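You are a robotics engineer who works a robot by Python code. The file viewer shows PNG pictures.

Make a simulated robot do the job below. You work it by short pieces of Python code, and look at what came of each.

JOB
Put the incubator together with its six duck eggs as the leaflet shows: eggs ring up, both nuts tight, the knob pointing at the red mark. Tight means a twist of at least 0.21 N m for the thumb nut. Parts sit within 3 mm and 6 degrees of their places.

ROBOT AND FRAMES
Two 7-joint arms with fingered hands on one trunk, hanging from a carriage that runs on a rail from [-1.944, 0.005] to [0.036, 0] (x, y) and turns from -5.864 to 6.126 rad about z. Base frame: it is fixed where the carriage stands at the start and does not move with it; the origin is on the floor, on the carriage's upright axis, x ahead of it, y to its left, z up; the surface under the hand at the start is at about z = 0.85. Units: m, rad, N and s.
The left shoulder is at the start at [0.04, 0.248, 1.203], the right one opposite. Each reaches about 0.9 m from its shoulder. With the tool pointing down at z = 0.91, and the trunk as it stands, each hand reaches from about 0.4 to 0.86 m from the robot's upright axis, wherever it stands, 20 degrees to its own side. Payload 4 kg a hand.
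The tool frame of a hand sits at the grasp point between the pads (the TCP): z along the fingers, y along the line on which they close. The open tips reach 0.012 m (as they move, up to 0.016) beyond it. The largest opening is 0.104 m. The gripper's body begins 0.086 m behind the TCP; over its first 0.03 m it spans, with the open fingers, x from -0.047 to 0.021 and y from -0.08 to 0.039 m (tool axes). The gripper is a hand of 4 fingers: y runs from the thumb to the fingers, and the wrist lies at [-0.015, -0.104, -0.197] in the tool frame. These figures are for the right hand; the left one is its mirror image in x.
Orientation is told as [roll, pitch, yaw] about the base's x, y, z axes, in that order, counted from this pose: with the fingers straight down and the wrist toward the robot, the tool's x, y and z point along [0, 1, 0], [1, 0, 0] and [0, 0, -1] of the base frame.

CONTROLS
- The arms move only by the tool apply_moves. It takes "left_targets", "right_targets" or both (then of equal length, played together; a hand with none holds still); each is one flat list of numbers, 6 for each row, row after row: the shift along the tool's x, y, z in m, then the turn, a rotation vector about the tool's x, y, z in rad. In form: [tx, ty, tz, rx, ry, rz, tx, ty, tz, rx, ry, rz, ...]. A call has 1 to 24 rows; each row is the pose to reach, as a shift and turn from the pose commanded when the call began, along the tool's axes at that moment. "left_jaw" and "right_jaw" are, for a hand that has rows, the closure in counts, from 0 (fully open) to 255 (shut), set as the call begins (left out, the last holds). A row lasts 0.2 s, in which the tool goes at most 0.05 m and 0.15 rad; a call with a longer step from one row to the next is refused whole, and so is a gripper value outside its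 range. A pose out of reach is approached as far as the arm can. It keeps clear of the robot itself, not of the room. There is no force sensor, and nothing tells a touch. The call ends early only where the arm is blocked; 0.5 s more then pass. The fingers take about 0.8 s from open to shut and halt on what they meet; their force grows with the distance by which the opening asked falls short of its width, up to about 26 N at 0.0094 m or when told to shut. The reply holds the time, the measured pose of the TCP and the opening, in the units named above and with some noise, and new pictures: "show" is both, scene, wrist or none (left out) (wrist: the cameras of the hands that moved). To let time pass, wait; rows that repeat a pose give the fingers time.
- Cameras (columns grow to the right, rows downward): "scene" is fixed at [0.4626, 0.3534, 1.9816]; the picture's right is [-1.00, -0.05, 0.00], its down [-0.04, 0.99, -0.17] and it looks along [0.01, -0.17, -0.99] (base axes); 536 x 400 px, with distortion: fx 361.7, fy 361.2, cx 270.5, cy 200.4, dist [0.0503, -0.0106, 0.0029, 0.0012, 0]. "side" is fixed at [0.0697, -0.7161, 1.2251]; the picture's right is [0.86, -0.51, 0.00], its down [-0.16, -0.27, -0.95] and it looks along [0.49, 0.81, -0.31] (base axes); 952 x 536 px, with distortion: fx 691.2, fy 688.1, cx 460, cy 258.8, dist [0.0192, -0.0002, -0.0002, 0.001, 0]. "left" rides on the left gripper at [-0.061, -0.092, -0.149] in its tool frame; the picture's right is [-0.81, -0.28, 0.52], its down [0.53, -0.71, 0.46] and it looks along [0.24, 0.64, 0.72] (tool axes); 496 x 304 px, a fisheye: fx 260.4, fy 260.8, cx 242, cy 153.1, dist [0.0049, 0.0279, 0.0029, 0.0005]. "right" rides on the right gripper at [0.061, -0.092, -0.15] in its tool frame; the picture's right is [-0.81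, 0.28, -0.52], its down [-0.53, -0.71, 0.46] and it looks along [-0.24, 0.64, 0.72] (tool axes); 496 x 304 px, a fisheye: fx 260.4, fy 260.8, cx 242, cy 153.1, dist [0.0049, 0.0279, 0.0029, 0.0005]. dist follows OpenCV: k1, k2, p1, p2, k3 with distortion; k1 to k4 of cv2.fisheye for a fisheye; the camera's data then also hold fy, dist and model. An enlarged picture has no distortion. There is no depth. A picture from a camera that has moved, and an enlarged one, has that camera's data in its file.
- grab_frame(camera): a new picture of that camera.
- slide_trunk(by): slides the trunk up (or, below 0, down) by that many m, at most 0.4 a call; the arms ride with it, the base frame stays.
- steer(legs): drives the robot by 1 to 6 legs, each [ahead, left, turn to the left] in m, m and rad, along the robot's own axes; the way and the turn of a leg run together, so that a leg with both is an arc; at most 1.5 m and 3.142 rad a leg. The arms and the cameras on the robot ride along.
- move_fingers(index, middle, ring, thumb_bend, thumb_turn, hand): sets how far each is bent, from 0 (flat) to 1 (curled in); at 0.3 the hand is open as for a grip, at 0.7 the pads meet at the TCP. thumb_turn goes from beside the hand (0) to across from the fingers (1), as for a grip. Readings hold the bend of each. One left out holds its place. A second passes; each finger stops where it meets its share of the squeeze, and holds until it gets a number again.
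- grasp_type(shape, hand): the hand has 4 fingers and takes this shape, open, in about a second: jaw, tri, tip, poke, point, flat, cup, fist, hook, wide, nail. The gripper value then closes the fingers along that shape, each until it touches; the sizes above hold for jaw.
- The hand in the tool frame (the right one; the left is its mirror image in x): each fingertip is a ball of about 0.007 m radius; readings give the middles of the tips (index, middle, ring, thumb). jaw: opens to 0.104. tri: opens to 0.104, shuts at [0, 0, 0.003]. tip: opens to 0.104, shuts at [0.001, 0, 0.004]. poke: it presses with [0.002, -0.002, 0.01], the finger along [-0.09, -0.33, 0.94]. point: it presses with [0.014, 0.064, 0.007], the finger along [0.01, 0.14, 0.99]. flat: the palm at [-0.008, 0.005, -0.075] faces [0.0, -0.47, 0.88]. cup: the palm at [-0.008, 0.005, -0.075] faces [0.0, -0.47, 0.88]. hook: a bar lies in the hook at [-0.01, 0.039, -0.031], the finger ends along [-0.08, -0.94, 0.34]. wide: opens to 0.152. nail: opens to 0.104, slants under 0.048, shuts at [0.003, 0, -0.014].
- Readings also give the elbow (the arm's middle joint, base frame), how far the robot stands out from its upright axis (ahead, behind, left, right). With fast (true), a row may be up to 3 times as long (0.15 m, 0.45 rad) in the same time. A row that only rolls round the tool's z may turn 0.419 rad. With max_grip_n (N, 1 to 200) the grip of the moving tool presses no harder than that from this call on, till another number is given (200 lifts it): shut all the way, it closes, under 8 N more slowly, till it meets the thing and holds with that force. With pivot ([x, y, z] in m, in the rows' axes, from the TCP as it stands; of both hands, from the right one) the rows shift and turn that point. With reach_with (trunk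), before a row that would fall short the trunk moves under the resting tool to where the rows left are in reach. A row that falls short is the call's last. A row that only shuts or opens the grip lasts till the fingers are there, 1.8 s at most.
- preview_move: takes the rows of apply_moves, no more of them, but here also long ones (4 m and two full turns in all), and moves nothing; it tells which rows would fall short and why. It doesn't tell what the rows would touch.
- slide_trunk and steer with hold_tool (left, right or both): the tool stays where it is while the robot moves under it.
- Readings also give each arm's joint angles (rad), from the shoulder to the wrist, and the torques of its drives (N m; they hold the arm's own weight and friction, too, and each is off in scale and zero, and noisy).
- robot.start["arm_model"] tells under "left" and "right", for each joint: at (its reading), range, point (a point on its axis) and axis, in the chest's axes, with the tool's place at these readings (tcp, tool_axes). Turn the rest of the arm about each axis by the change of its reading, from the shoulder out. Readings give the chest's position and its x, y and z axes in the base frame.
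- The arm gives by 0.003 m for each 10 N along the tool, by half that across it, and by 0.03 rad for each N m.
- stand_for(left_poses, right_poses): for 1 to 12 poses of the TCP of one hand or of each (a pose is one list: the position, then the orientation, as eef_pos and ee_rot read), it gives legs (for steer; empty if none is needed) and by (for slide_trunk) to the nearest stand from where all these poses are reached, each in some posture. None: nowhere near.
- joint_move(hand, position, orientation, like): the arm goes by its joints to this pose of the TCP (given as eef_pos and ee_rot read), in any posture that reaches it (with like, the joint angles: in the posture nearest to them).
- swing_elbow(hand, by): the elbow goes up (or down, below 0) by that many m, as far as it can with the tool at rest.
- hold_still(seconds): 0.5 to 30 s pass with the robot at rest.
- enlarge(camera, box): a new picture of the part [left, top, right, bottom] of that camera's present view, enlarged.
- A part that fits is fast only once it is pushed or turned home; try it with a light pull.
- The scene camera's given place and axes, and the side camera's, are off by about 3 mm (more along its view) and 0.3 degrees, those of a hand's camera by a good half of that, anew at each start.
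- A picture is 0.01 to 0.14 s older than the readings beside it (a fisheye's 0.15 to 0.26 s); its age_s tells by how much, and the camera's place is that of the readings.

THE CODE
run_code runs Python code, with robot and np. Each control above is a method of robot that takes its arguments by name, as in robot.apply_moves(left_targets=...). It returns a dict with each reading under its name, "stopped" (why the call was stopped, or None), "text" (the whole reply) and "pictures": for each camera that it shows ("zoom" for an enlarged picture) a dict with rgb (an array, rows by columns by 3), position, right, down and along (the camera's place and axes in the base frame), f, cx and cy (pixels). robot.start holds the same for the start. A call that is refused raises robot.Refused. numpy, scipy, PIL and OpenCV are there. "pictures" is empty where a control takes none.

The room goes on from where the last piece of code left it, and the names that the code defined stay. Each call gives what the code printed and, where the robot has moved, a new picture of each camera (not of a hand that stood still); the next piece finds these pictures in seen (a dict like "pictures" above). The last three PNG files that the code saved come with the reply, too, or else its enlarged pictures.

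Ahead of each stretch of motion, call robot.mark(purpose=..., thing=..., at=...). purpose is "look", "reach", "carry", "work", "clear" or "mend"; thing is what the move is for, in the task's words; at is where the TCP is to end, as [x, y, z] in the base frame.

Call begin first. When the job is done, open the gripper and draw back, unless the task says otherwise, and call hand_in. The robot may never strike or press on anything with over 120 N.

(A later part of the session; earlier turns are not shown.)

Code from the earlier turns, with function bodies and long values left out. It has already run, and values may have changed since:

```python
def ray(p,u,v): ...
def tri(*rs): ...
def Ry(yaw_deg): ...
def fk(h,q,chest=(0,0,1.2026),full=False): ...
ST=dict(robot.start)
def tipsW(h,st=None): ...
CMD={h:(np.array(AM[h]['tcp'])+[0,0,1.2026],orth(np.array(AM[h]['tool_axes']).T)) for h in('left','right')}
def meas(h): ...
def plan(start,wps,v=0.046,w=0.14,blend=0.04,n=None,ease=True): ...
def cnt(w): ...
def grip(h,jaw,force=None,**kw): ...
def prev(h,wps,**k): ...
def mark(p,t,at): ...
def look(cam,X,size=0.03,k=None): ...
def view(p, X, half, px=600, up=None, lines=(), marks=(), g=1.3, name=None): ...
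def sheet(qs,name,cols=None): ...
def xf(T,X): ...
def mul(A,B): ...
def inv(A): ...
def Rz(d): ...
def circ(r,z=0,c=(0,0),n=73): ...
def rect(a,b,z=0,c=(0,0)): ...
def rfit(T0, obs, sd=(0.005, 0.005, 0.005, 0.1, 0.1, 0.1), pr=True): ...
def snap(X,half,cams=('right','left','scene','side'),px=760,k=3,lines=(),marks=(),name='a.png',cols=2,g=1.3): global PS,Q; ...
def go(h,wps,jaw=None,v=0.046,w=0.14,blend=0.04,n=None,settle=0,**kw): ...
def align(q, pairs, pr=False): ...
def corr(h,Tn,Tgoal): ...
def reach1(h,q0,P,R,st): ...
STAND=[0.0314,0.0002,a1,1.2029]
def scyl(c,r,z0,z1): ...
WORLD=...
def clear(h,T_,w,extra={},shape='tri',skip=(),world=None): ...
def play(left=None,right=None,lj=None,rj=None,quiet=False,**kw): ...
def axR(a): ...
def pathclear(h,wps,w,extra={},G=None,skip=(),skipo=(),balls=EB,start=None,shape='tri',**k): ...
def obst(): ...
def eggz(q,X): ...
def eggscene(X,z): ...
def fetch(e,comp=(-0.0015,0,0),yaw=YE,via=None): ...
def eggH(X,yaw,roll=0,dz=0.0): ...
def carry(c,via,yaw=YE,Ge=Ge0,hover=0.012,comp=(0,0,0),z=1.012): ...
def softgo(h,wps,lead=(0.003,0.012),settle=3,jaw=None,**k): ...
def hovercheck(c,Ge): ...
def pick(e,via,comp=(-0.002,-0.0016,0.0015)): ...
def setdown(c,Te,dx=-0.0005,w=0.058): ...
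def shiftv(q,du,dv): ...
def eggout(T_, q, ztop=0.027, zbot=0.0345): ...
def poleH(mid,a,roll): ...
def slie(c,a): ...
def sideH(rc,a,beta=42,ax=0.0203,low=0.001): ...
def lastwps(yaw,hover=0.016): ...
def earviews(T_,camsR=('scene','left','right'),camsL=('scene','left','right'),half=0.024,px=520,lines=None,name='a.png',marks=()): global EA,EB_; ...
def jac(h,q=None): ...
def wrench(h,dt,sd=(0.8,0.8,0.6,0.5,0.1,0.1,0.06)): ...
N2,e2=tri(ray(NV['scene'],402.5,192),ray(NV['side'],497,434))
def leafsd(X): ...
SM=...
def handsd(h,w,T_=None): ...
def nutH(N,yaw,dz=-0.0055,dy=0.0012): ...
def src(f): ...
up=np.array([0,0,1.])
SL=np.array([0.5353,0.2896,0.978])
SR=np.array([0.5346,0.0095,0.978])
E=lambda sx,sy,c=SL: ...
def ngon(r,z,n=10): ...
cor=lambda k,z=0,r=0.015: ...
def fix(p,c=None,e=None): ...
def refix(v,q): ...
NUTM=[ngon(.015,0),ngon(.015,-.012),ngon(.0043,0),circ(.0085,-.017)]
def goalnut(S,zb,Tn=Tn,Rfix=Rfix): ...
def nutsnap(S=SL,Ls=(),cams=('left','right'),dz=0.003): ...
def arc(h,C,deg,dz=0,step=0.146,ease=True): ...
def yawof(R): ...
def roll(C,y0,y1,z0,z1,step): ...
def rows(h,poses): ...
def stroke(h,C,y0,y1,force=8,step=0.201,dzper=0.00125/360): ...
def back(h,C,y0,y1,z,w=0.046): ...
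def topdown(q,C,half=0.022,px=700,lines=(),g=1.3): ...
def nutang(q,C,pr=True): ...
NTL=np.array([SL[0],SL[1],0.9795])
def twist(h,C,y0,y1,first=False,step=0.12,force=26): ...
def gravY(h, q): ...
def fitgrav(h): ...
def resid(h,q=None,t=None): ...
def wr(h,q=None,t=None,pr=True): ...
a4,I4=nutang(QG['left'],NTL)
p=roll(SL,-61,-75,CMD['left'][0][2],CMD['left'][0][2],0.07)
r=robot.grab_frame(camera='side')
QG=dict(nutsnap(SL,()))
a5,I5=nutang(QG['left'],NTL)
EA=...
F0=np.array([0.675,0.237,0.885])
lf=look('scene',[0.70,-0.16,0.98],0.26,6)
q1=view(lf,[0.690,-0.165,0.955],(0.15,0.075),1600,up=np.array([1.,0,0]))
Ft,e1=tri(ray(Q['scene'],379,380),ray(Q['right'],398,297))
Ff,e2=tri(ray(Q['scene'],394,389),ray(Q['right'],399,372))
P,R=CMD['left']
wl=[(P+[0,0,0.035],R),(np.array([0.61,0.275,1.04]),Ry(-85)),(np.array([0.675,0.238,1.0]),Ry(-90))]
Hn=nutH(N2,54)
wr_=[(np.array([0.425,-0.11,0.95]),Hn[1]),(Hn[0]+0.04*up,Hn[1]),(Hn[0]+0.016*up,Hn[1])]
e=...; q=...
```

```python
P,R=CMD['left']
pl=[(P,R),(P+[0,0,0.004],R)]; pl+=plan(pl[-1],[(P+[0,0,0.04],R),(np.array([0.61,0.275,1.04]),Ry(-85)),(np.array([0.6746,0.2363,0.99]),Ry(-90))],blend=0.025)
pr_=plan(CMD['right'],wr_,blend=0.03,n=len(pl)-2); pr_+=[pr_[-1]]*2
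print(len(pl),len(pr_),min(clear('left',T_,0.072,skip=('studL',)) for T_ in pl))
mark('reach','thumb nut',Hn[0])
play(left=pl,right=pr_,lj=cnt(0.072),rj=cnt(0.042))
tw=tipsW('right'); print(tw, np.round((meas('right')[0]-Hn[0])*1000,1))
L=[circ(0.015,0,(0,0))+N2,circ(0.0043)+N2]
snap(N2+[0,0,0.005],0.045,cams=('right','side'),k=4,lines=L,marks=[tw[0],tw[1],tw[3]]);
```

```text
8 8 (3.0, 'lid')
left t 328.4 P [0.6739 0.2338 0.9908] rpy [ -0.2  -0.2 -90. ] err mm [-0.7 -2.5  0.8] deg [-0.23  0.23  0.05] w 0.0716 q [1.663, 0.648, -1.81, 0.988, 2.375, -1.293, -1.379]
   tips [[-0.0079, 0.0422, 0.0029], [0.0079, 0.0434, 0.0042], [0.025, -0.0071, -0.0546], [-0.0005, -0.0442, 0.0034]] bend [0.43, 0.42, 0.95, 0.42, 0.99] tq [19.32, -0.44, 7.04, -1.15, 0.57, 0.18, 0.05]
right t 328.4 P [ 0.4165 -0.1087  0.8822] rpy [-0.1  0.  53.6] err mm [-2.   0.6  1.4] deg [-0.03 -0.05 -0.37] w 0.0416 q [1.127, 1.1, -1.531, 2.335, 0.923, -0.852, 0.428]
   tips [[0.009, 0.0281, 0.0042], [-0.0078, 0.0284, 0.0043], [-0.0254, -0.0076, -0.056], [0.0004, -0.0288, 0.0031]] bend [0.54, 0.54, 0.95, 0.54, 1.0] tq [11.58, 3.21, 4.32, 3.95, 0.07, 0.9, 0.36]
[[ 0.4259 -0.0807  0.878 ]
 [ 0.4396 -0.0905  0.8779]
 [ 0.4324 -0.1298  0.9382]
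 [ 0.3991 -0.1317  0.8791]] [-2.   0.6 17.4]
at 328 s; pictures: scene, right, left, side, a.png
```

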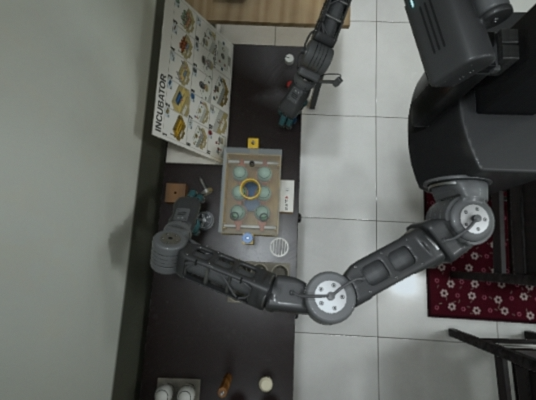

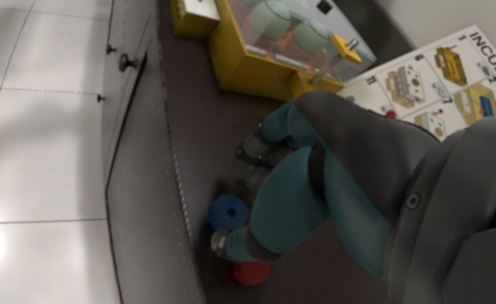

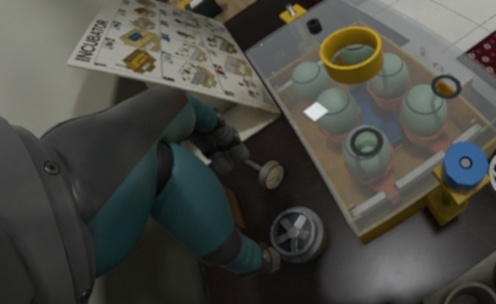

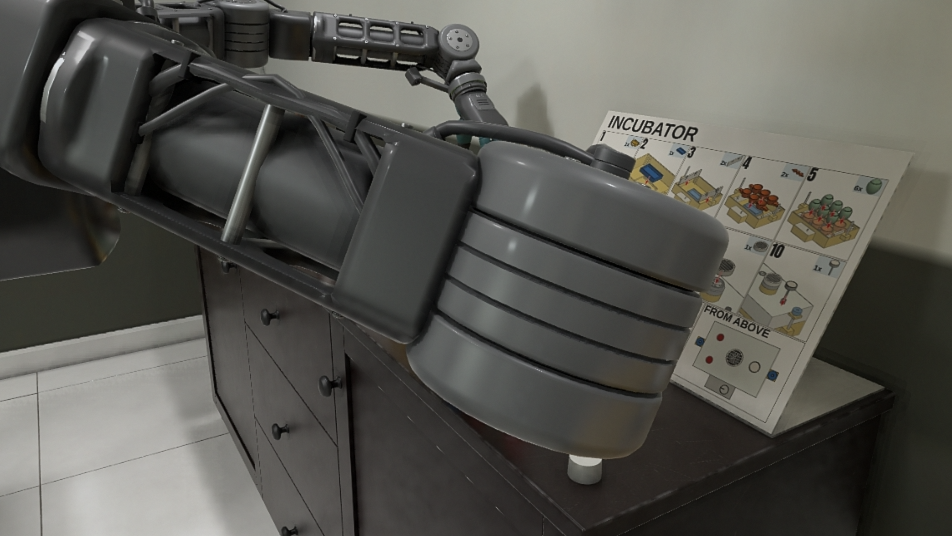

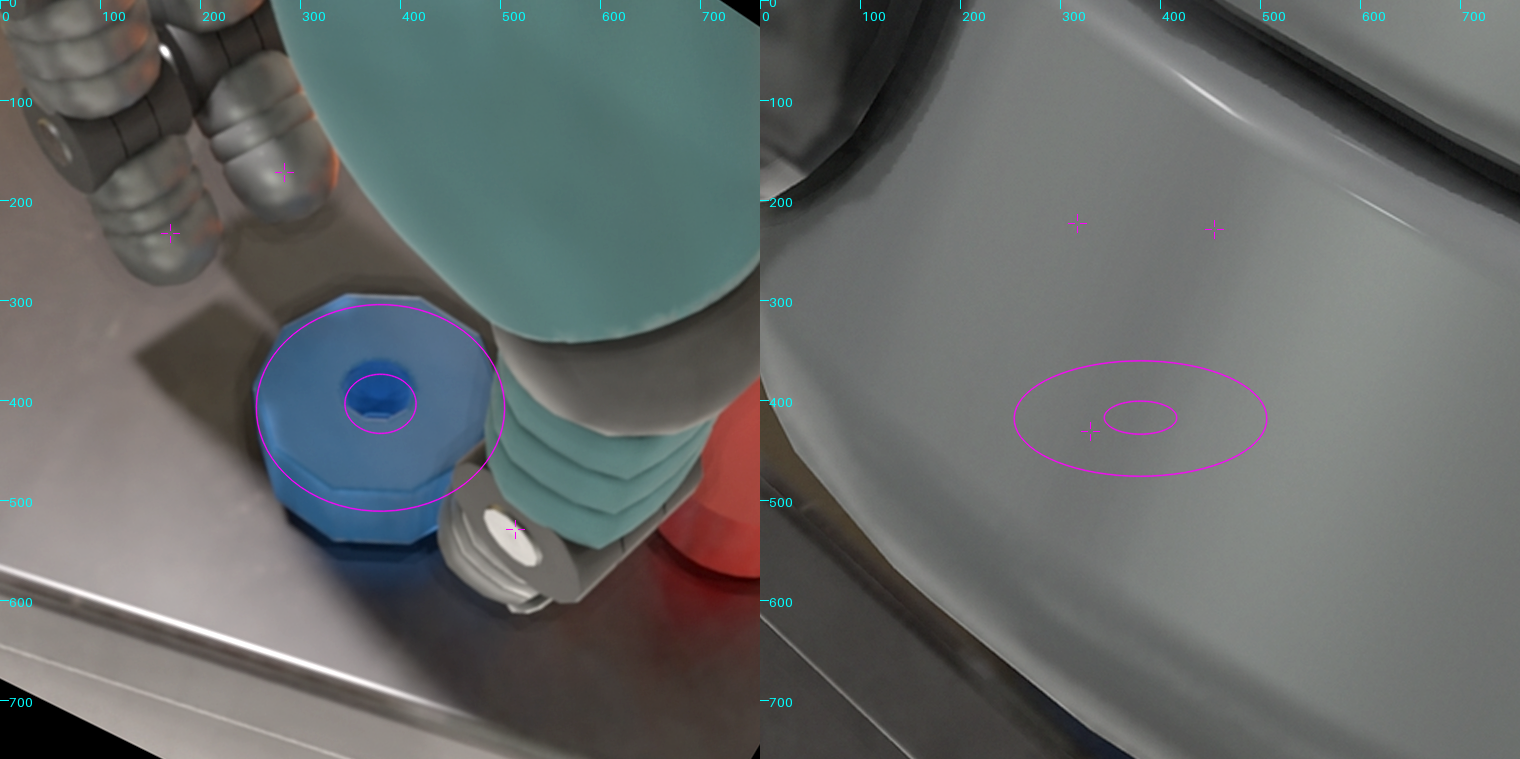

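```python
go('right',[(Hn[0]+[0.0015,-0.0003,-0.0008],Hn[1])],v=0.012,settle=1)
d_=meas('right')[0]-Hn[0]; print(np.round(d_*1000,1))
if np.linalg.norm(d_[:2])<0.0026 and abs(d_[2])<0.0018:
    grip('right',255,12)
tw=tipsW('right'); print(tw)
snap(N2,0.03,cams=('right',),k=6,lines=L,marks=[tw[0],tw[1],tw[3]],cols=1);
```

```text
right t 329.2 P [ 0.4178 -0.1076  0.8631] rpy [-0.1  0.  53.6] err mm [-2.2  2.  -0.9] deg [-0.03 -0.05 -0.37] w 0.0416 q [1.094, 1.08, -1.545, 2.302, 0.881, -0.827, 0.429]
   tips [[0.009, 0.0281, 0.0042], [-0.0078, 0.0284, 0.0043], [-0.0254, -0.0076, -0.056], [0.0004, -0.0288, 0.0031]] bend [0.54, 0.54, 0.95, 0.54, 1.0] tq [11.24, 2.46, 3.43, 4.52, 0.04, 1.04, 0.41]
[-0.7  1.7 -1.7]
right t 330.5 P [ 0.4176 -0.1076  0.8634] rpy [-0.1  0.  53.6] err mm [-2.4  2.  -0.6] deg [-0.03 -0.05 -0.37] w 0.0237 q [1.094, 1.08, -1.545, 2.304, 0.881, -0.827, 0.431]
   tips [[0.0089, 0.0174, 0.0043], [-0.0072, 0.0185, 0.0042], [-0.0253, -0.0073, -0.0572], [-0.0001, -0.0193, 0.0029]] bend [0.62, 0.61, 0.96, 0.6, 1.0] tq [11.23, 2.84, 3.25, 3.88, 0.05, 1.02, 0.38]
[[ 0.4208 -0.0883  0.8591]
 [ 0.4344 -0.097   0.8592]
 [ 0.4336 -0.1284  0.9206]
 [ 0.4062 -0.1232  0.8605]]
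at 331 s; pictures: scene, right, side, a.png
```

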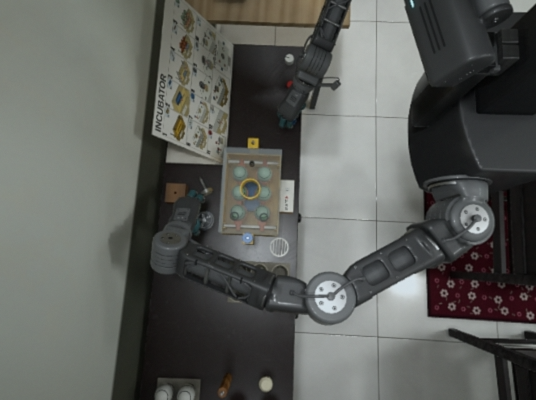

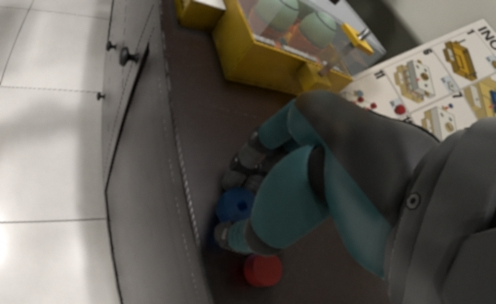

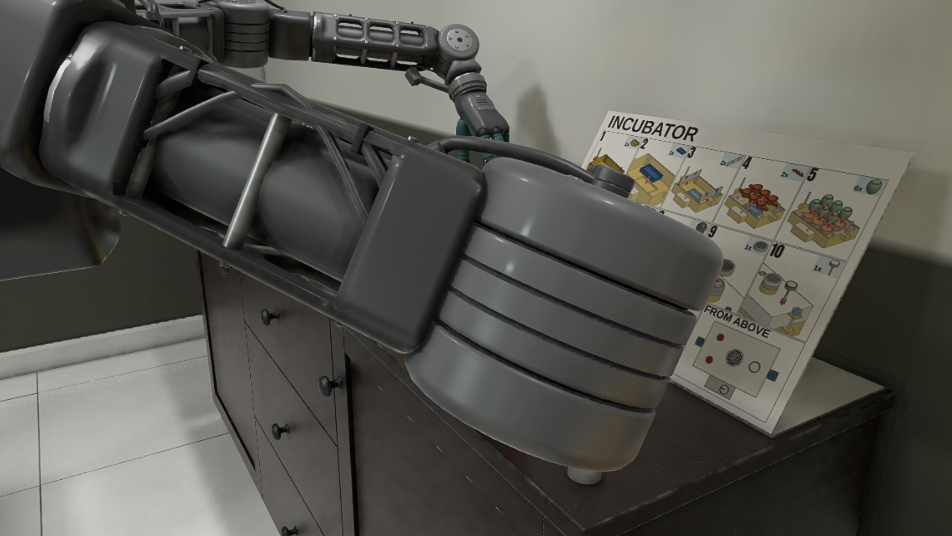

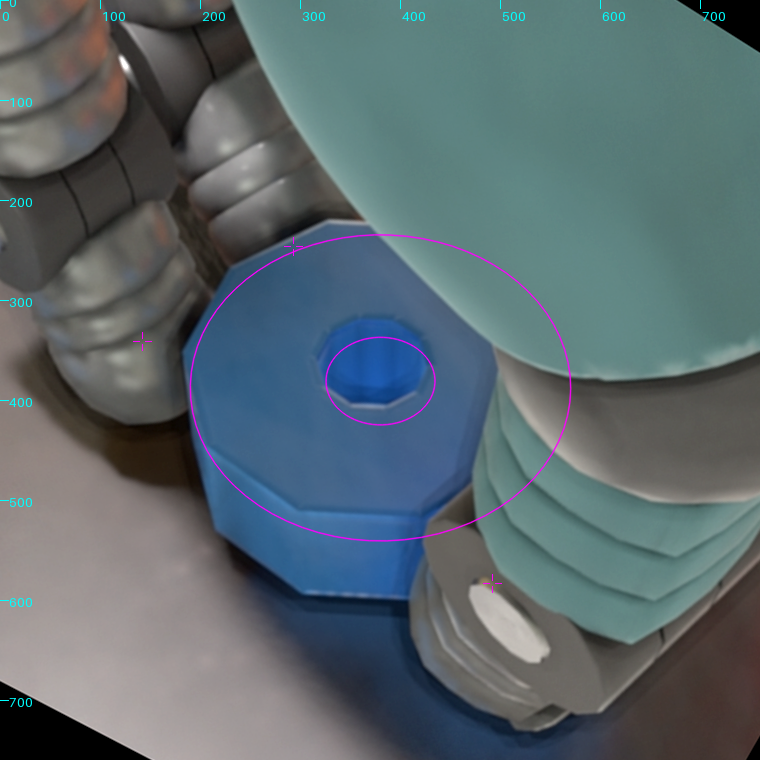

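```python
P,R=CMD['right']
Hh=(SR+[0,0,0.0137+0.008],Ry(160))
wps=[(P+[0,0,0.05],Ry(58)),(np.array([0.46,-0.075,1.0]),Ry(105)),(np.array([0.528,0.0,1.03]),Ry(150)),(Hh[0]+[0,0,0.012],Hh[1]),Hh]
NB=np.array([[0,0,0.003,0.017]])
pathclear('right',wps,0.022,extra={'plug1':SM['plug1']},G=(np.zeros(3),np.eye(3)),balls=NB,skip=('table',),skipo=('table',),blend=0.03)
prev('right',wps,blend=0.03)
SM.pop('nut2',None)
mark('carry','thumb nut',SR+[0,0,0.004])
softgo('right',wps,blend=0.03)
STUDR=[circ(0.004)+SR,rect(.015,.015)+[SR[0],SR[1],0.9625]]
Pm,Rm=meas('right')
Nt=Pm+Rm@np.array([0,0,-0.0033])
snap(SR+[0,0,0.01],0.032,cams=('right','side','scene','left'),k=6,px=850,lines=STUDR+[circ(.015)+Nt,circ(.0043)+Nt]);
```

```text
clear hand (12.3, 'plug1', 0) load (1.7, 'studR', 42) of 43
16 every row is in reach
right fingertips at the last pose, as now bent (base frame): [[0.515, 0.007, 0.996], [0.52, 0.024, 0.996], [0.549, 0.031, 1.057], [0.553, 0.003, 0.997]]
right t 334.7 P [0.5347 0.0107 0.9999] rpy [  0.1   0.2 159.7] err mm [0.1 1.2 0.2] deg [-0.19 -0.18 -0.32] w 0.0215 q [1.445, 0.148, -1.374, 1.068, 2.004, -1.838, -1.768]
   tips [[0.0094, 0.0164, 0.0039], [-0.0084, 0.018, 0.0038], [-0.0262, -0.004, -0.066], [0.0003, -0.0188, 0.0032]] bend [0.63, 0.62, 1.0, 0.61, 1.0] tq [21.77, 0.03, 3.98, 1.62, 0.78, 0.0, 0.39]
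at 335 s; pictures: scene, right, side, a.png
```

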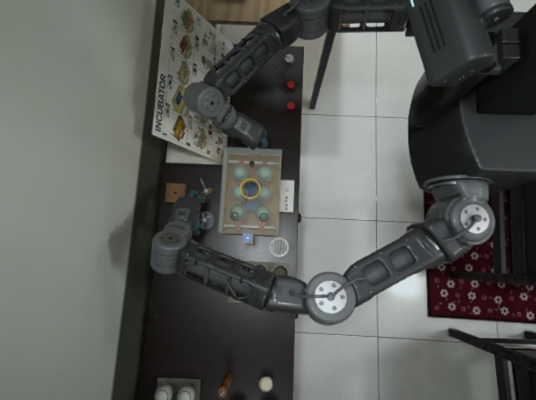

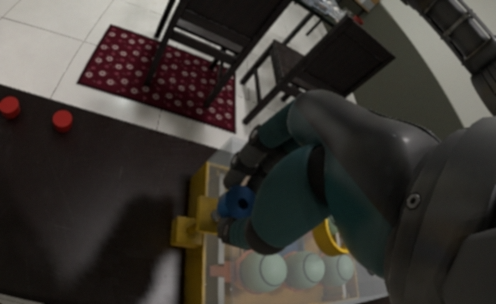

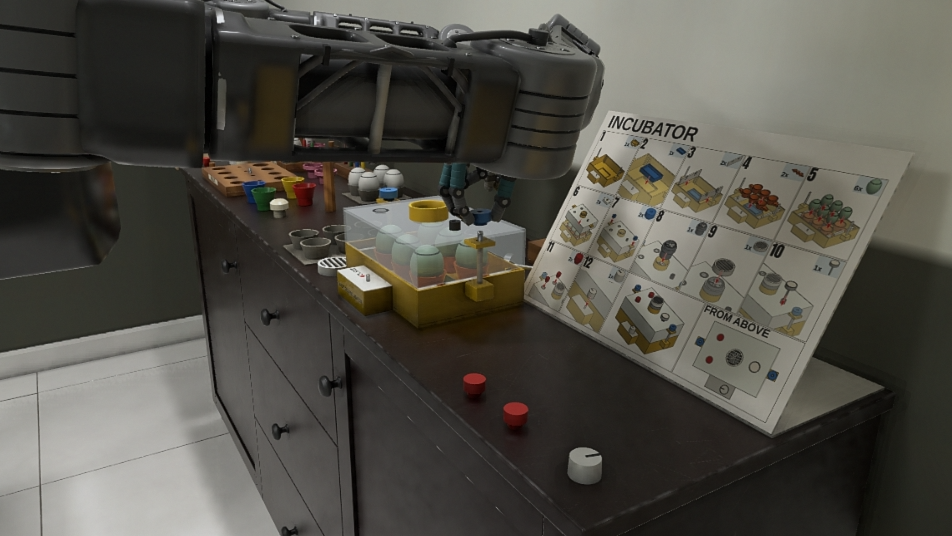

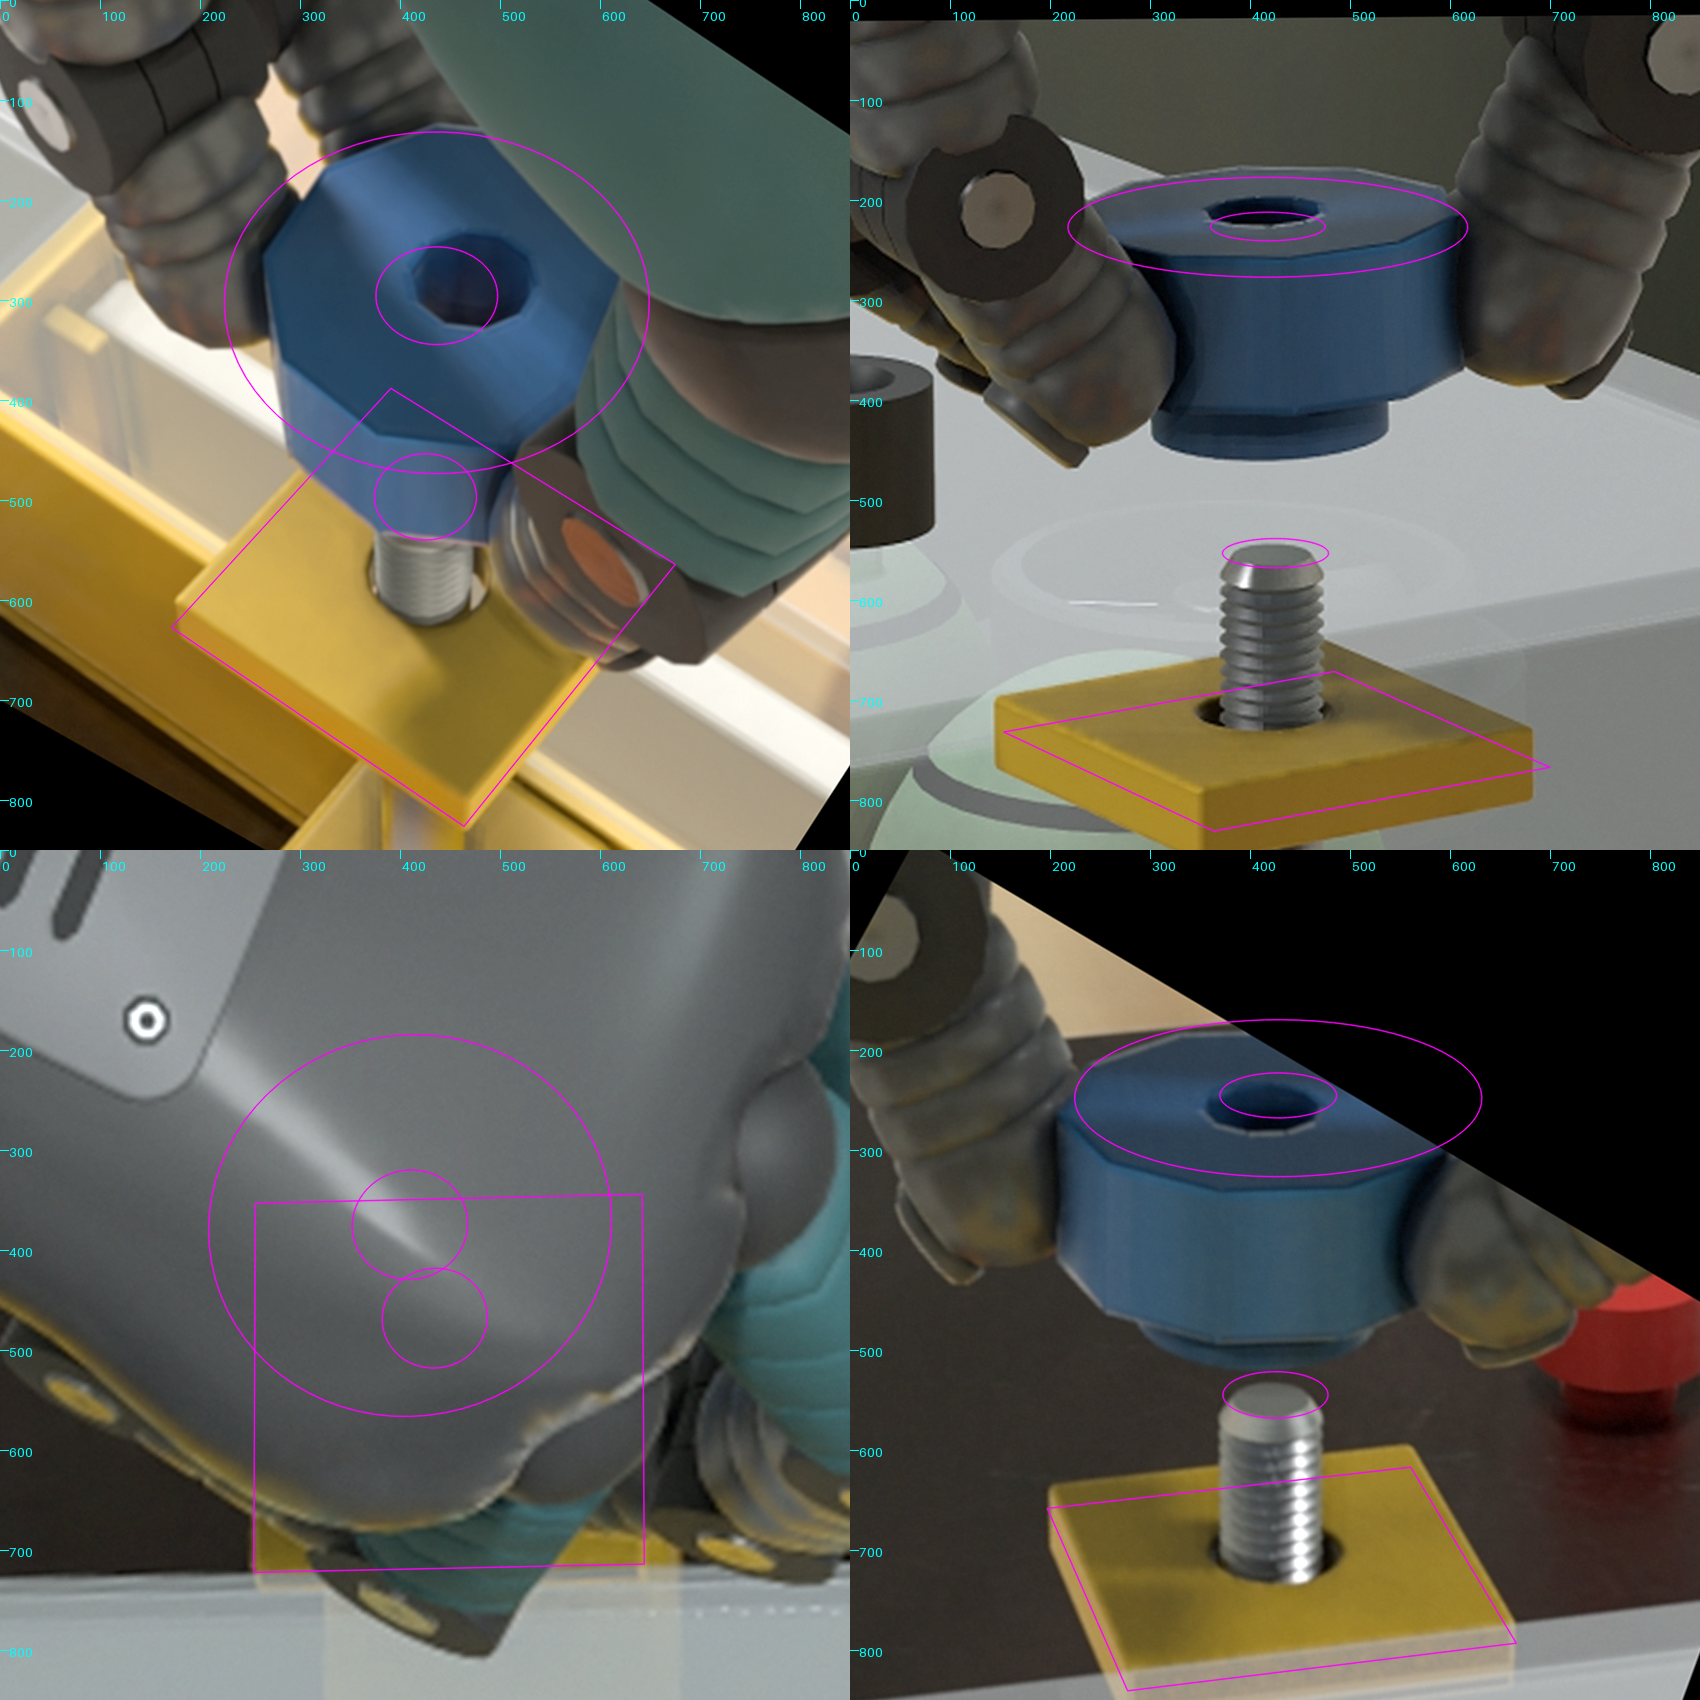

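```python
QH=dict(Q)
ps=look('side',[0.52,0.12,0.93],0.15,6)
L_=[rect(.085,.125,0.9625,(0.5348,0.1497)),rect(.085,.125,0.9061,(0.5348,0.1497))]
v1=view(ps,[0.52,0.10,0.93],(0.13,0.075),1800,lines=L_); v1['img'].save('a.png')
v2=view(ps,[0.452,0.03,0.91],0.02,700); v3=view(ps,[0.615,0.025,0.91],0.02,700); sheet([v2,v3],'b.png')
```

```text
at 335 s; pictures: a.png, b.png
```

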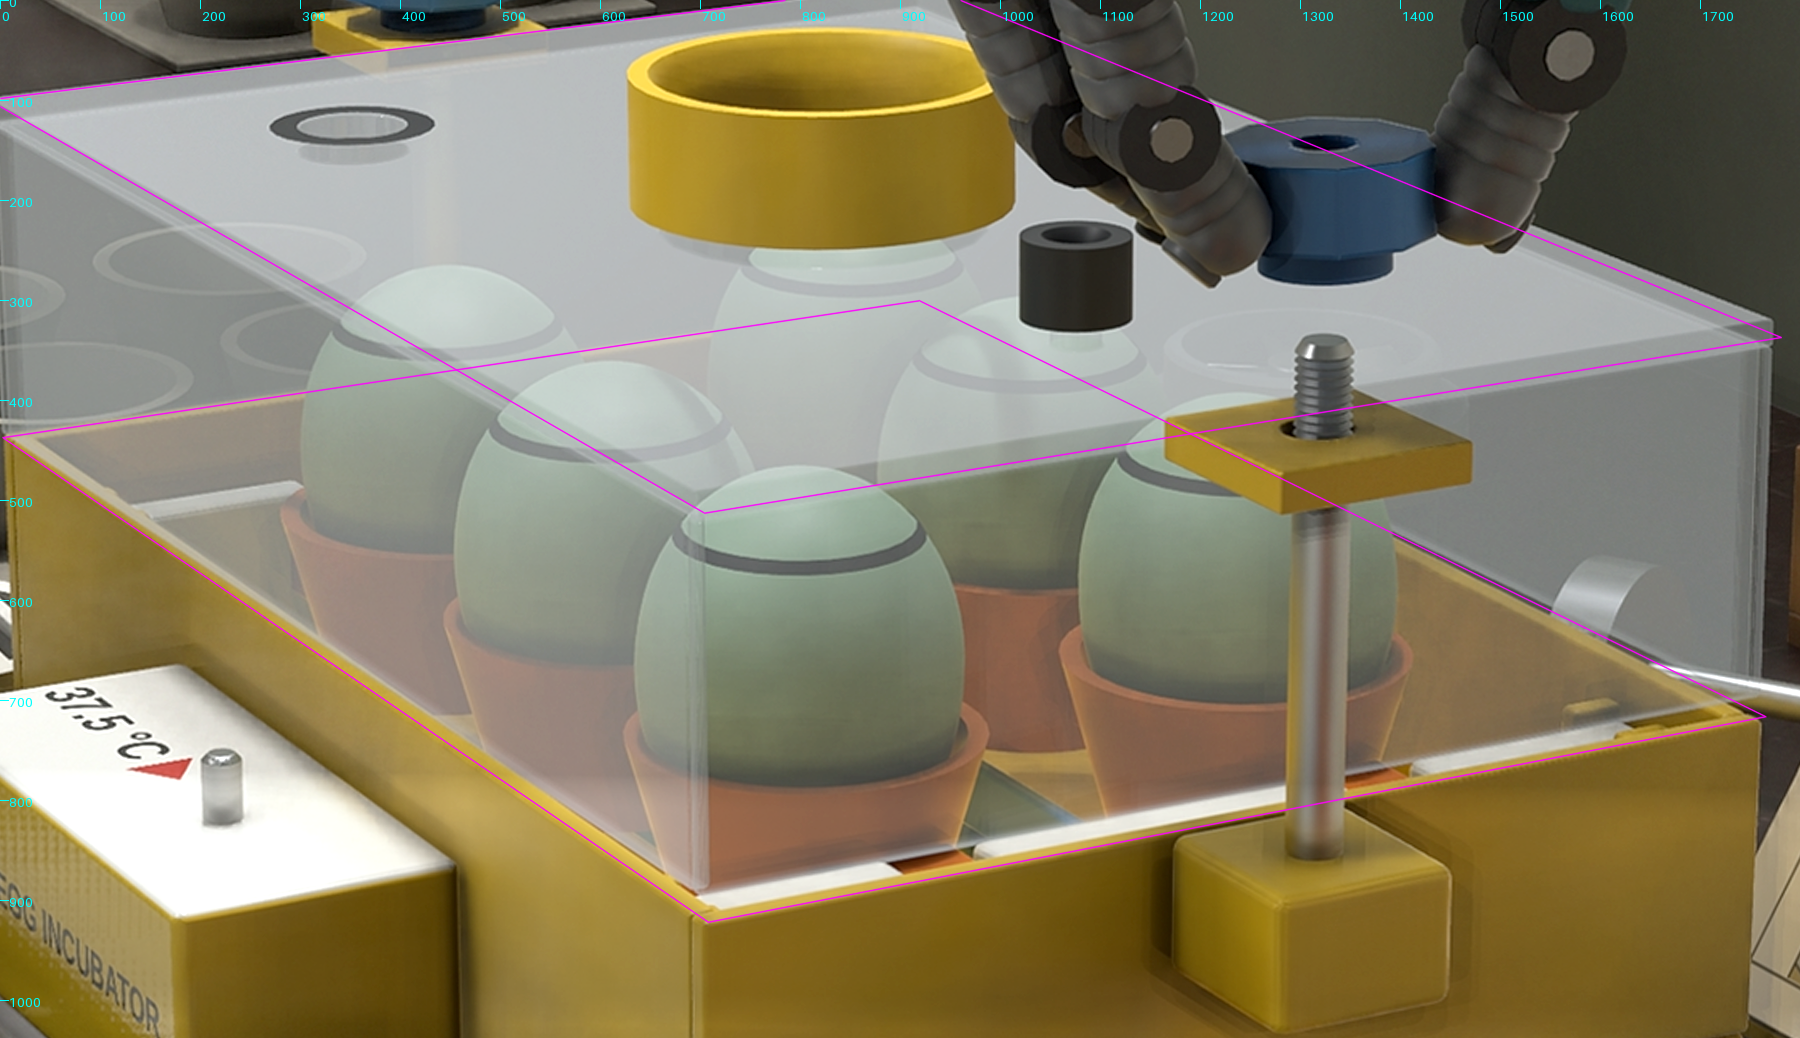

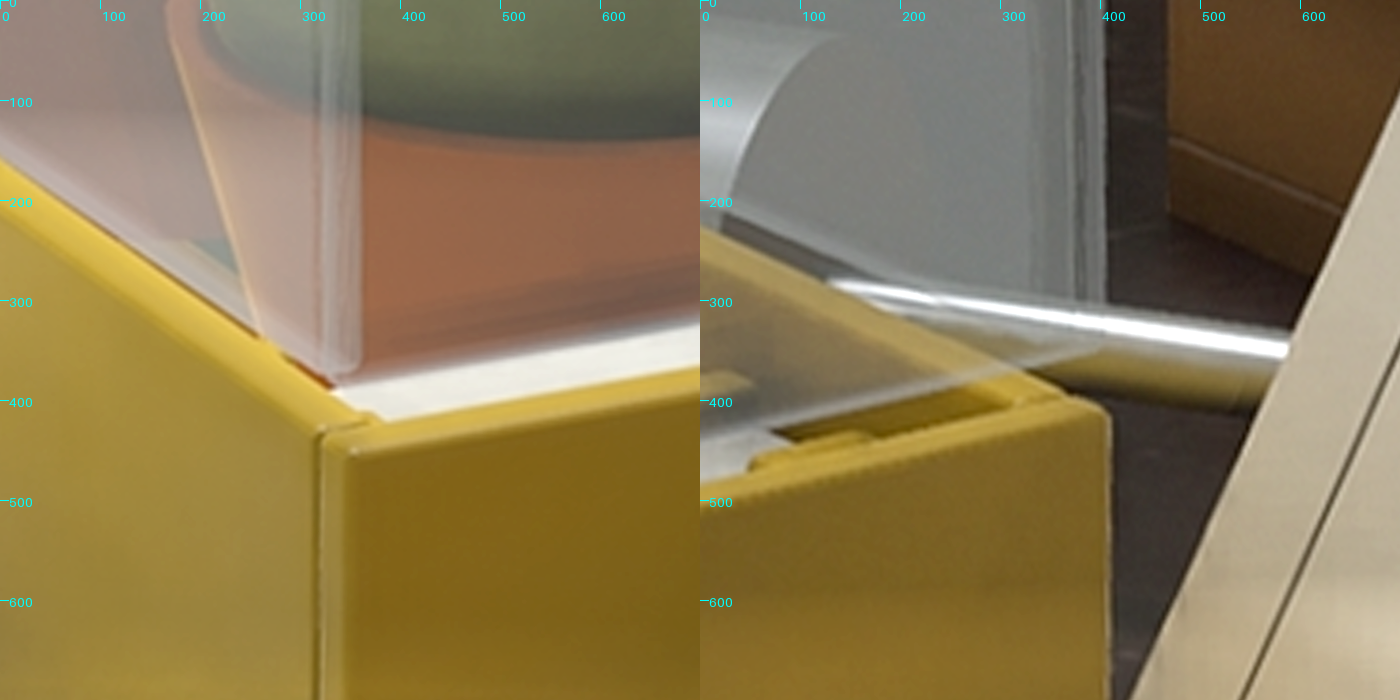

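```python
qs=align(QH['side'],[(SR,(422,555))],pr=True); ql=align(QH['left'],[(SR,(421,549))],pr=True)
Bc,e1=tri(ray(qs,420,428),ray(ql,405,470)); Tc,e2=tri(ray(qs,415,211),ray(ql,412,258))
print(np.round((Bc-SR)*1000,1),e1,np.round((Tc-SR)*1000,1),e2)
qr=align(QH['right'],[(np.array([SR[0],SR[1],0.9655]),(424,581))],pr=True)
Tc2,e3=tri(ray(qs,415,211),ray(ql,412,258),ray(qr,472,279)); print(np.round((Tc2-SR)*1000,1),e3)
obs=[(qs,(415,211),np.zeros(3)),(ql,(412,258),np.zeros(3)),(qr,(472,279),np.zeros(3)),(qs,(420,428),np.array([0,0,-.017])),(ql,(405,470),np.array([0,0,-.017]))]
obs+=[(qr,uv,NUTM[0]) for uv in((266,260),(280,358),(375,433),(490,446),(327,167),(440,124))]+[(qr,uv,NUTM[1]) for uv in((290,455),(378,532),(488,545))]
obs+=[(qs,uv,NUTM[1]) for uv in((445,413),(555,398),(612,368))]+[(ql,uv,NUTM[1]) for uv in((208,405),(258,462),(365,492),(490,487))]
best=None
for a in (0,12,24):
    T_=rfit((Tc,Rz(a)),obs)
Tn=T_
print('axis',Tn[1][:,2],'bottom',np.round((xf(Tn,[0,0,-.017])-SR)*1000,1),'in hand',mul(inv(meas('right')),Tn)[0])
Ls=[xf(Tn,m) for m in NUTM]+STUDR[:1]
sheet([view(q_,SR+[0,0,0.012],0.024,600,lines=Ls) for q_ in (qr,qs,ql)],'a.png')
```

```text
side before [ 0.2 -0.2] after [ 0. -0.]
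left before [ 0.3 -0.4] after [ 0. -0.]
[2.2 3.9 8.7] [4.633291042653876e-05, 4.633291042645354e-05] [ 1.7  3.7 25.7] [7.557925558694258e-05, 7.557925558669236e-05]
right before [ 0.1 -0.3] after [ 0. -0.]
[ 1.6  3.7 25.8] [0.00014560993684813915, 9.768637352405878e-05, 0.00018636446663535837]
fit [0.5361 0.0133 1.0038] rot [-1.  -1.6 -6.6] res mm [-0.2 -0.   0.1 -0.1  0.1  0.1 -0.   0.   0.1 -0.3 -0.1  0.2 -0.  -0.2  0.2  0.1  0.1  0.1 -0.  -0.2  0.  -0.   0.1  0.   0.1 -0.1]
fit [0.536  0.0132 1.0037] rot [-1.9 -1.2 22.7] res mm [-0.3  0.1  0.2 -0.1 -0.1  0.1  0.   0.1  0.1 -0.3  0.1  0.2  0.1 -0.5  0.3  0.3  0.1  0.2 -0.4 -0.2  0.1  0.3  0.2  0.3  0.2 -0.1]
fit [0.5361 0.0133 1.0038] rot [-1.7 -0.9 27.6] res mm [-0.2 -0.   0.1 -0.1  0.1  0.1 -0.   0.   0.1 -0.3  0.   0.1 -0.1 -0.2  0.1  0.   0.   0.1 -0.1 -0.1  0.1  0.  -0.   0.1  0.  -0.2]
axis [-0.0278  0.0189  0.9994] bottom [2.  3.5 8.8] in hand [-0.003  -0.0005 -0.0039]
at 335 s; pictures: a.png
```

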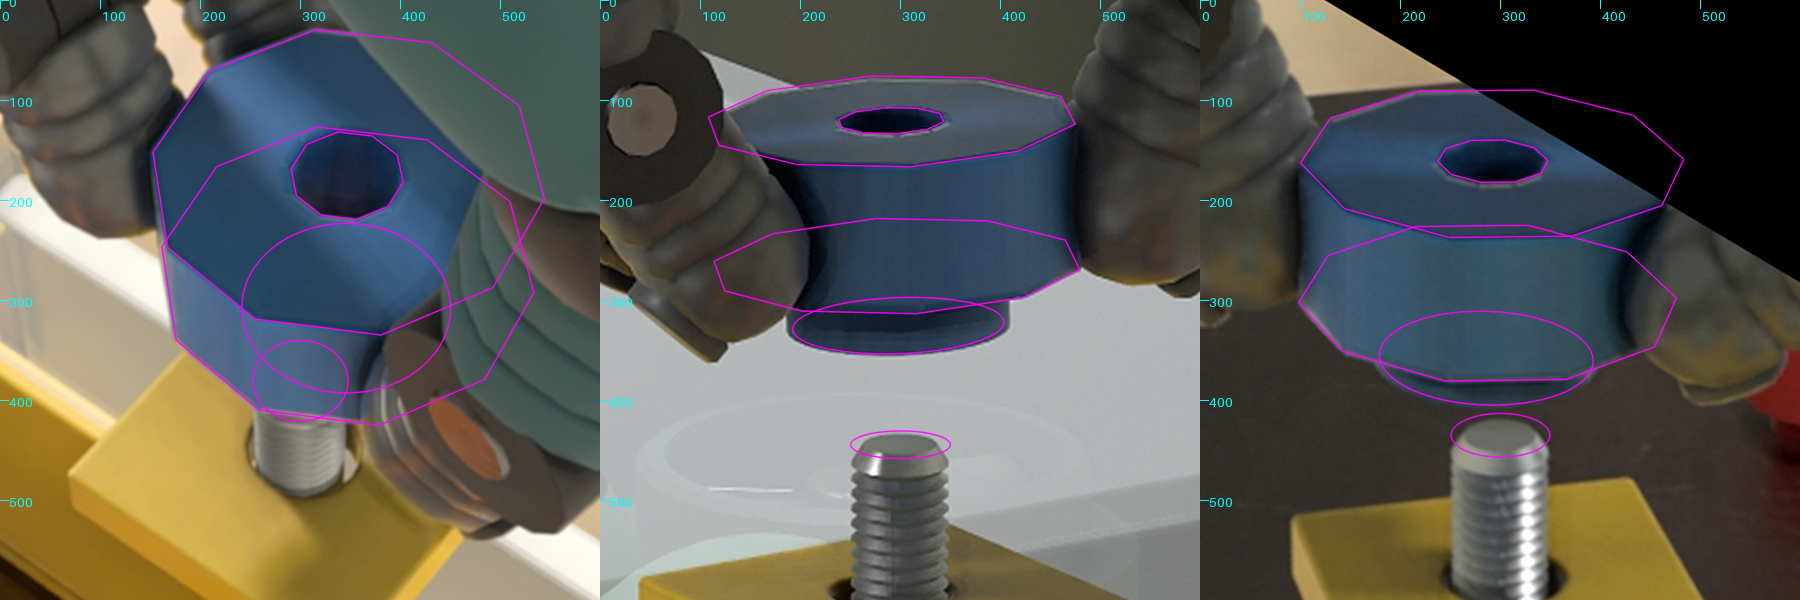

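```python
NUTM[3]=circ(.009,-.017)
GN=mul(inv(meas('right')),Tn); Rfix=axR(Tn[1][:,2]).T
A1=corr('right',Tn,goalnut(SR,0.004,Tn,Rfix)); A2=corr('right',Tn,goalnut(SR,-0.001,Tn,Rfix))
play(right=[A1,((A1[0]+A2[0])/2,A1[1]),A2,A2,A2]); wr('right')
Tn2=mul(meas('right'),GN); print('nut bottom by readings',np.round((xf(Tn2,[0,0,-.017])-SR)*1000,1))
Ls=[xf(goalnut(SR,-0.001,Tn,Rfix),m) for m in NUTM]+STUDR[:1]
snap(SR+[0,0,0.003],0.024,cams=('right','side','left'),k=6,px=600,lines=Ls,cols=3);
```

```text
move mm [-1.7 -3.7 -4.8] rpy [ -0.5  -1.9 160. ]
move mm [-1.7 -3.7 -9.8] rpy [ -0.5  -1.9 160. ]
right t 335.9 P [0.5336 0.0068 0.9911] rpy [ -0.4  -1.7 159.7] err mm [0.7 1.  1.2] deg [-0.14 -0.17 -0.26] w 0.0229 q [1.449, 0.169, -1.405, 1.07, 2.053, -1.824, -1.792]
   tips [[0.0094, 0.0164, 0.0039], [-0.008, 0.0184, 0.0035], [-0.0262, -0.004, -0.066], [0.0004, -0.0202, 0.0031]] bend [0.63, 0.63, 1.0, 0.6, 1.0] tq [21.85, -0.1, 4.02, 1.32, 0.8, -0.11, 0.36]
res [-0.81  0.55  1.04  0.09 -0.49 -0.05 -0.01] F [-1.1  0.7  0.6] M [ 0.04  0.07 -0.04] +- [0.57 0.49 0.46 0.07]
nut bottom by readings [ 0.6 -0.1  0. ]
at 336 s; pictures: scene, right, side, a.png
```

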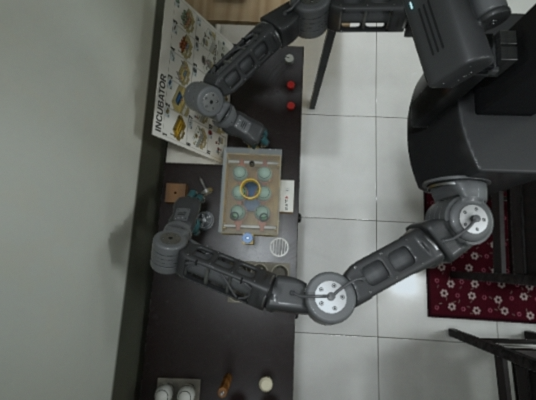

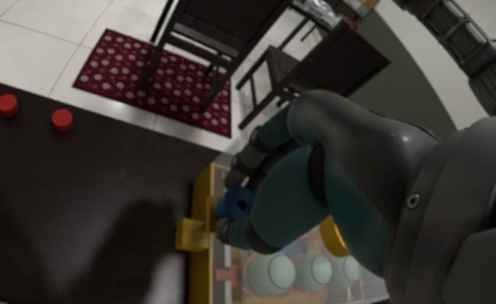

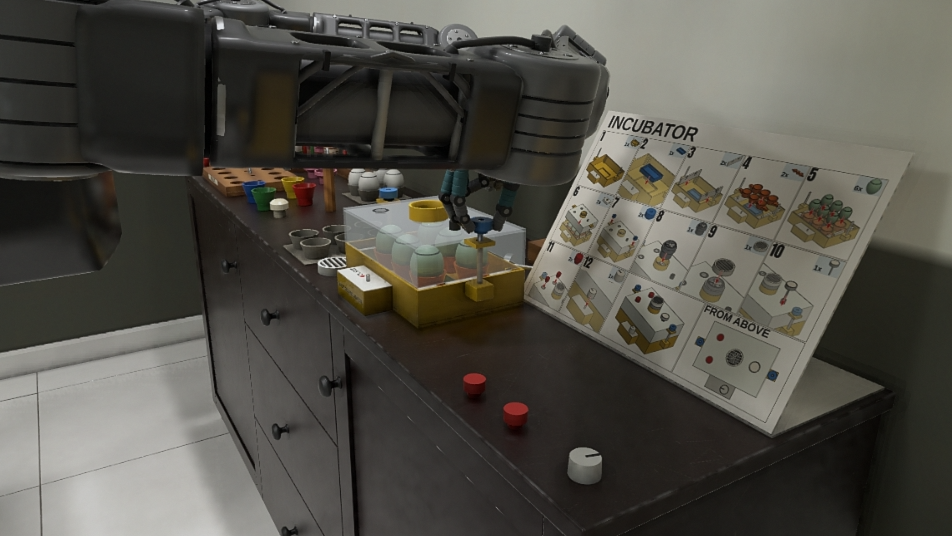

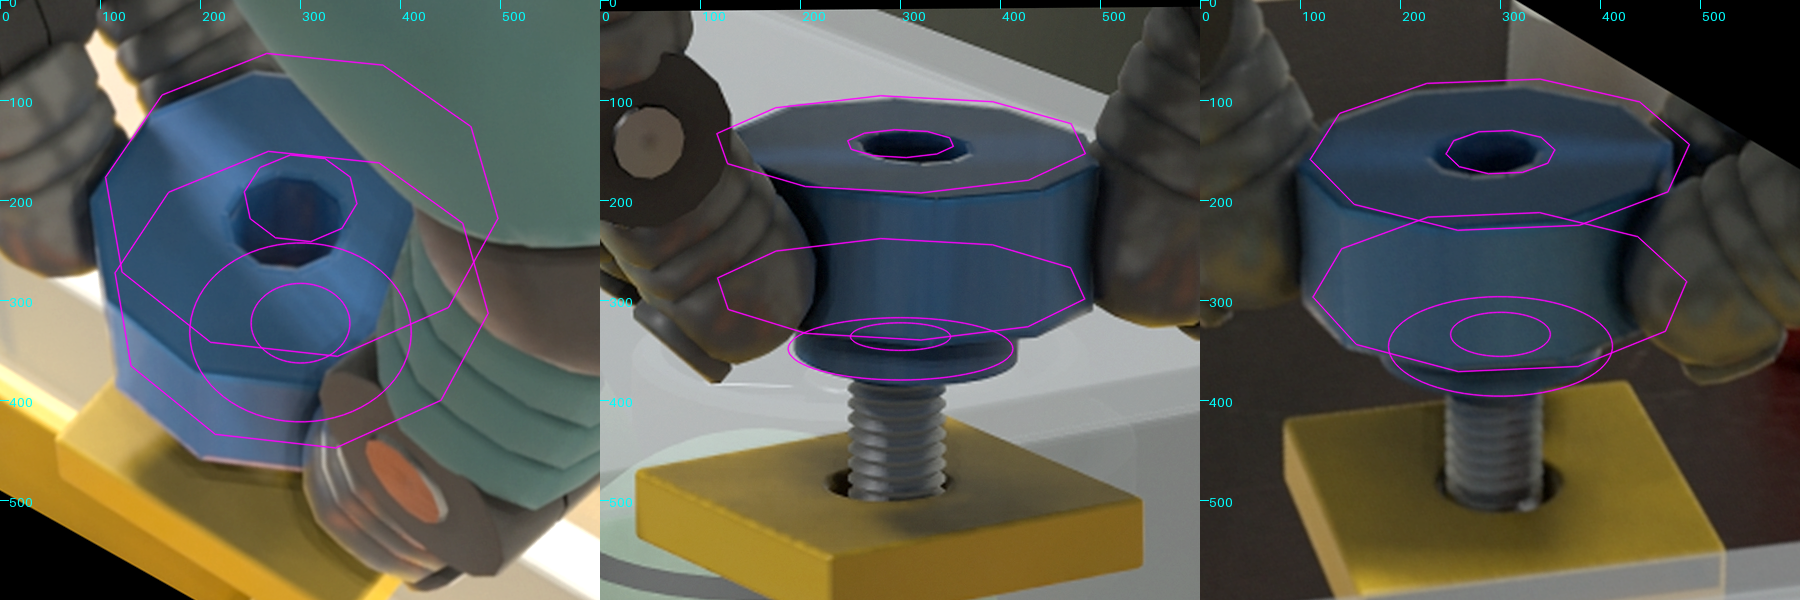

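```python
P,R=CMD['right']; dd=np.array([-0.0006,0.0001,0])
play(right=[(P+dd+[0,0,-z],R) for z in (0.002,0.005,0.008,0.010,0.0105,0.0105)]); wr('right')
Ls=[xf(goalnut(SR,-0.0105,Tn,Rfix),m) for m in NUTM]+STUDR[:1]
snap(SR+[0,0,-0.002],0.024,cams=('right','side','left'),k=6,px=600,lines=Ls,cols=3);
```

```text
right t 337.4 P [0.5322 0.0079 0.9808] rpy [ -0.4  -1.5 159.7] err mm [-0.1  2.   1.4] deg [-0.18 -0.27 -0.32] w 0.0217 q [1.433, 0.171, -1.408, 1.075, 2.04, -1.812, -1.799]
   tips [[0.0083, 0.0157, 0.004], [-0.0095, 0.0184, 0.0043], [-0.0262, -0.004, -0.066], [0.0004, -0.0201, 0.0031]] bend [0.63, 0.62, 1.0, 0.61, 1.0] tq [20.43, -0.18, 3.04, 1.09, 0.76, -0.7, 0.37]
res [-2.2   0.53  0.03 -0.25 -0.53 -0.64 -0.01] F [0.7 2.5 2.5] M [ 0.03  0.   -0.13] +- [0.56 0.49 0.46 0.07]
at 337 s; pictures: scene, right, side, a.png
```

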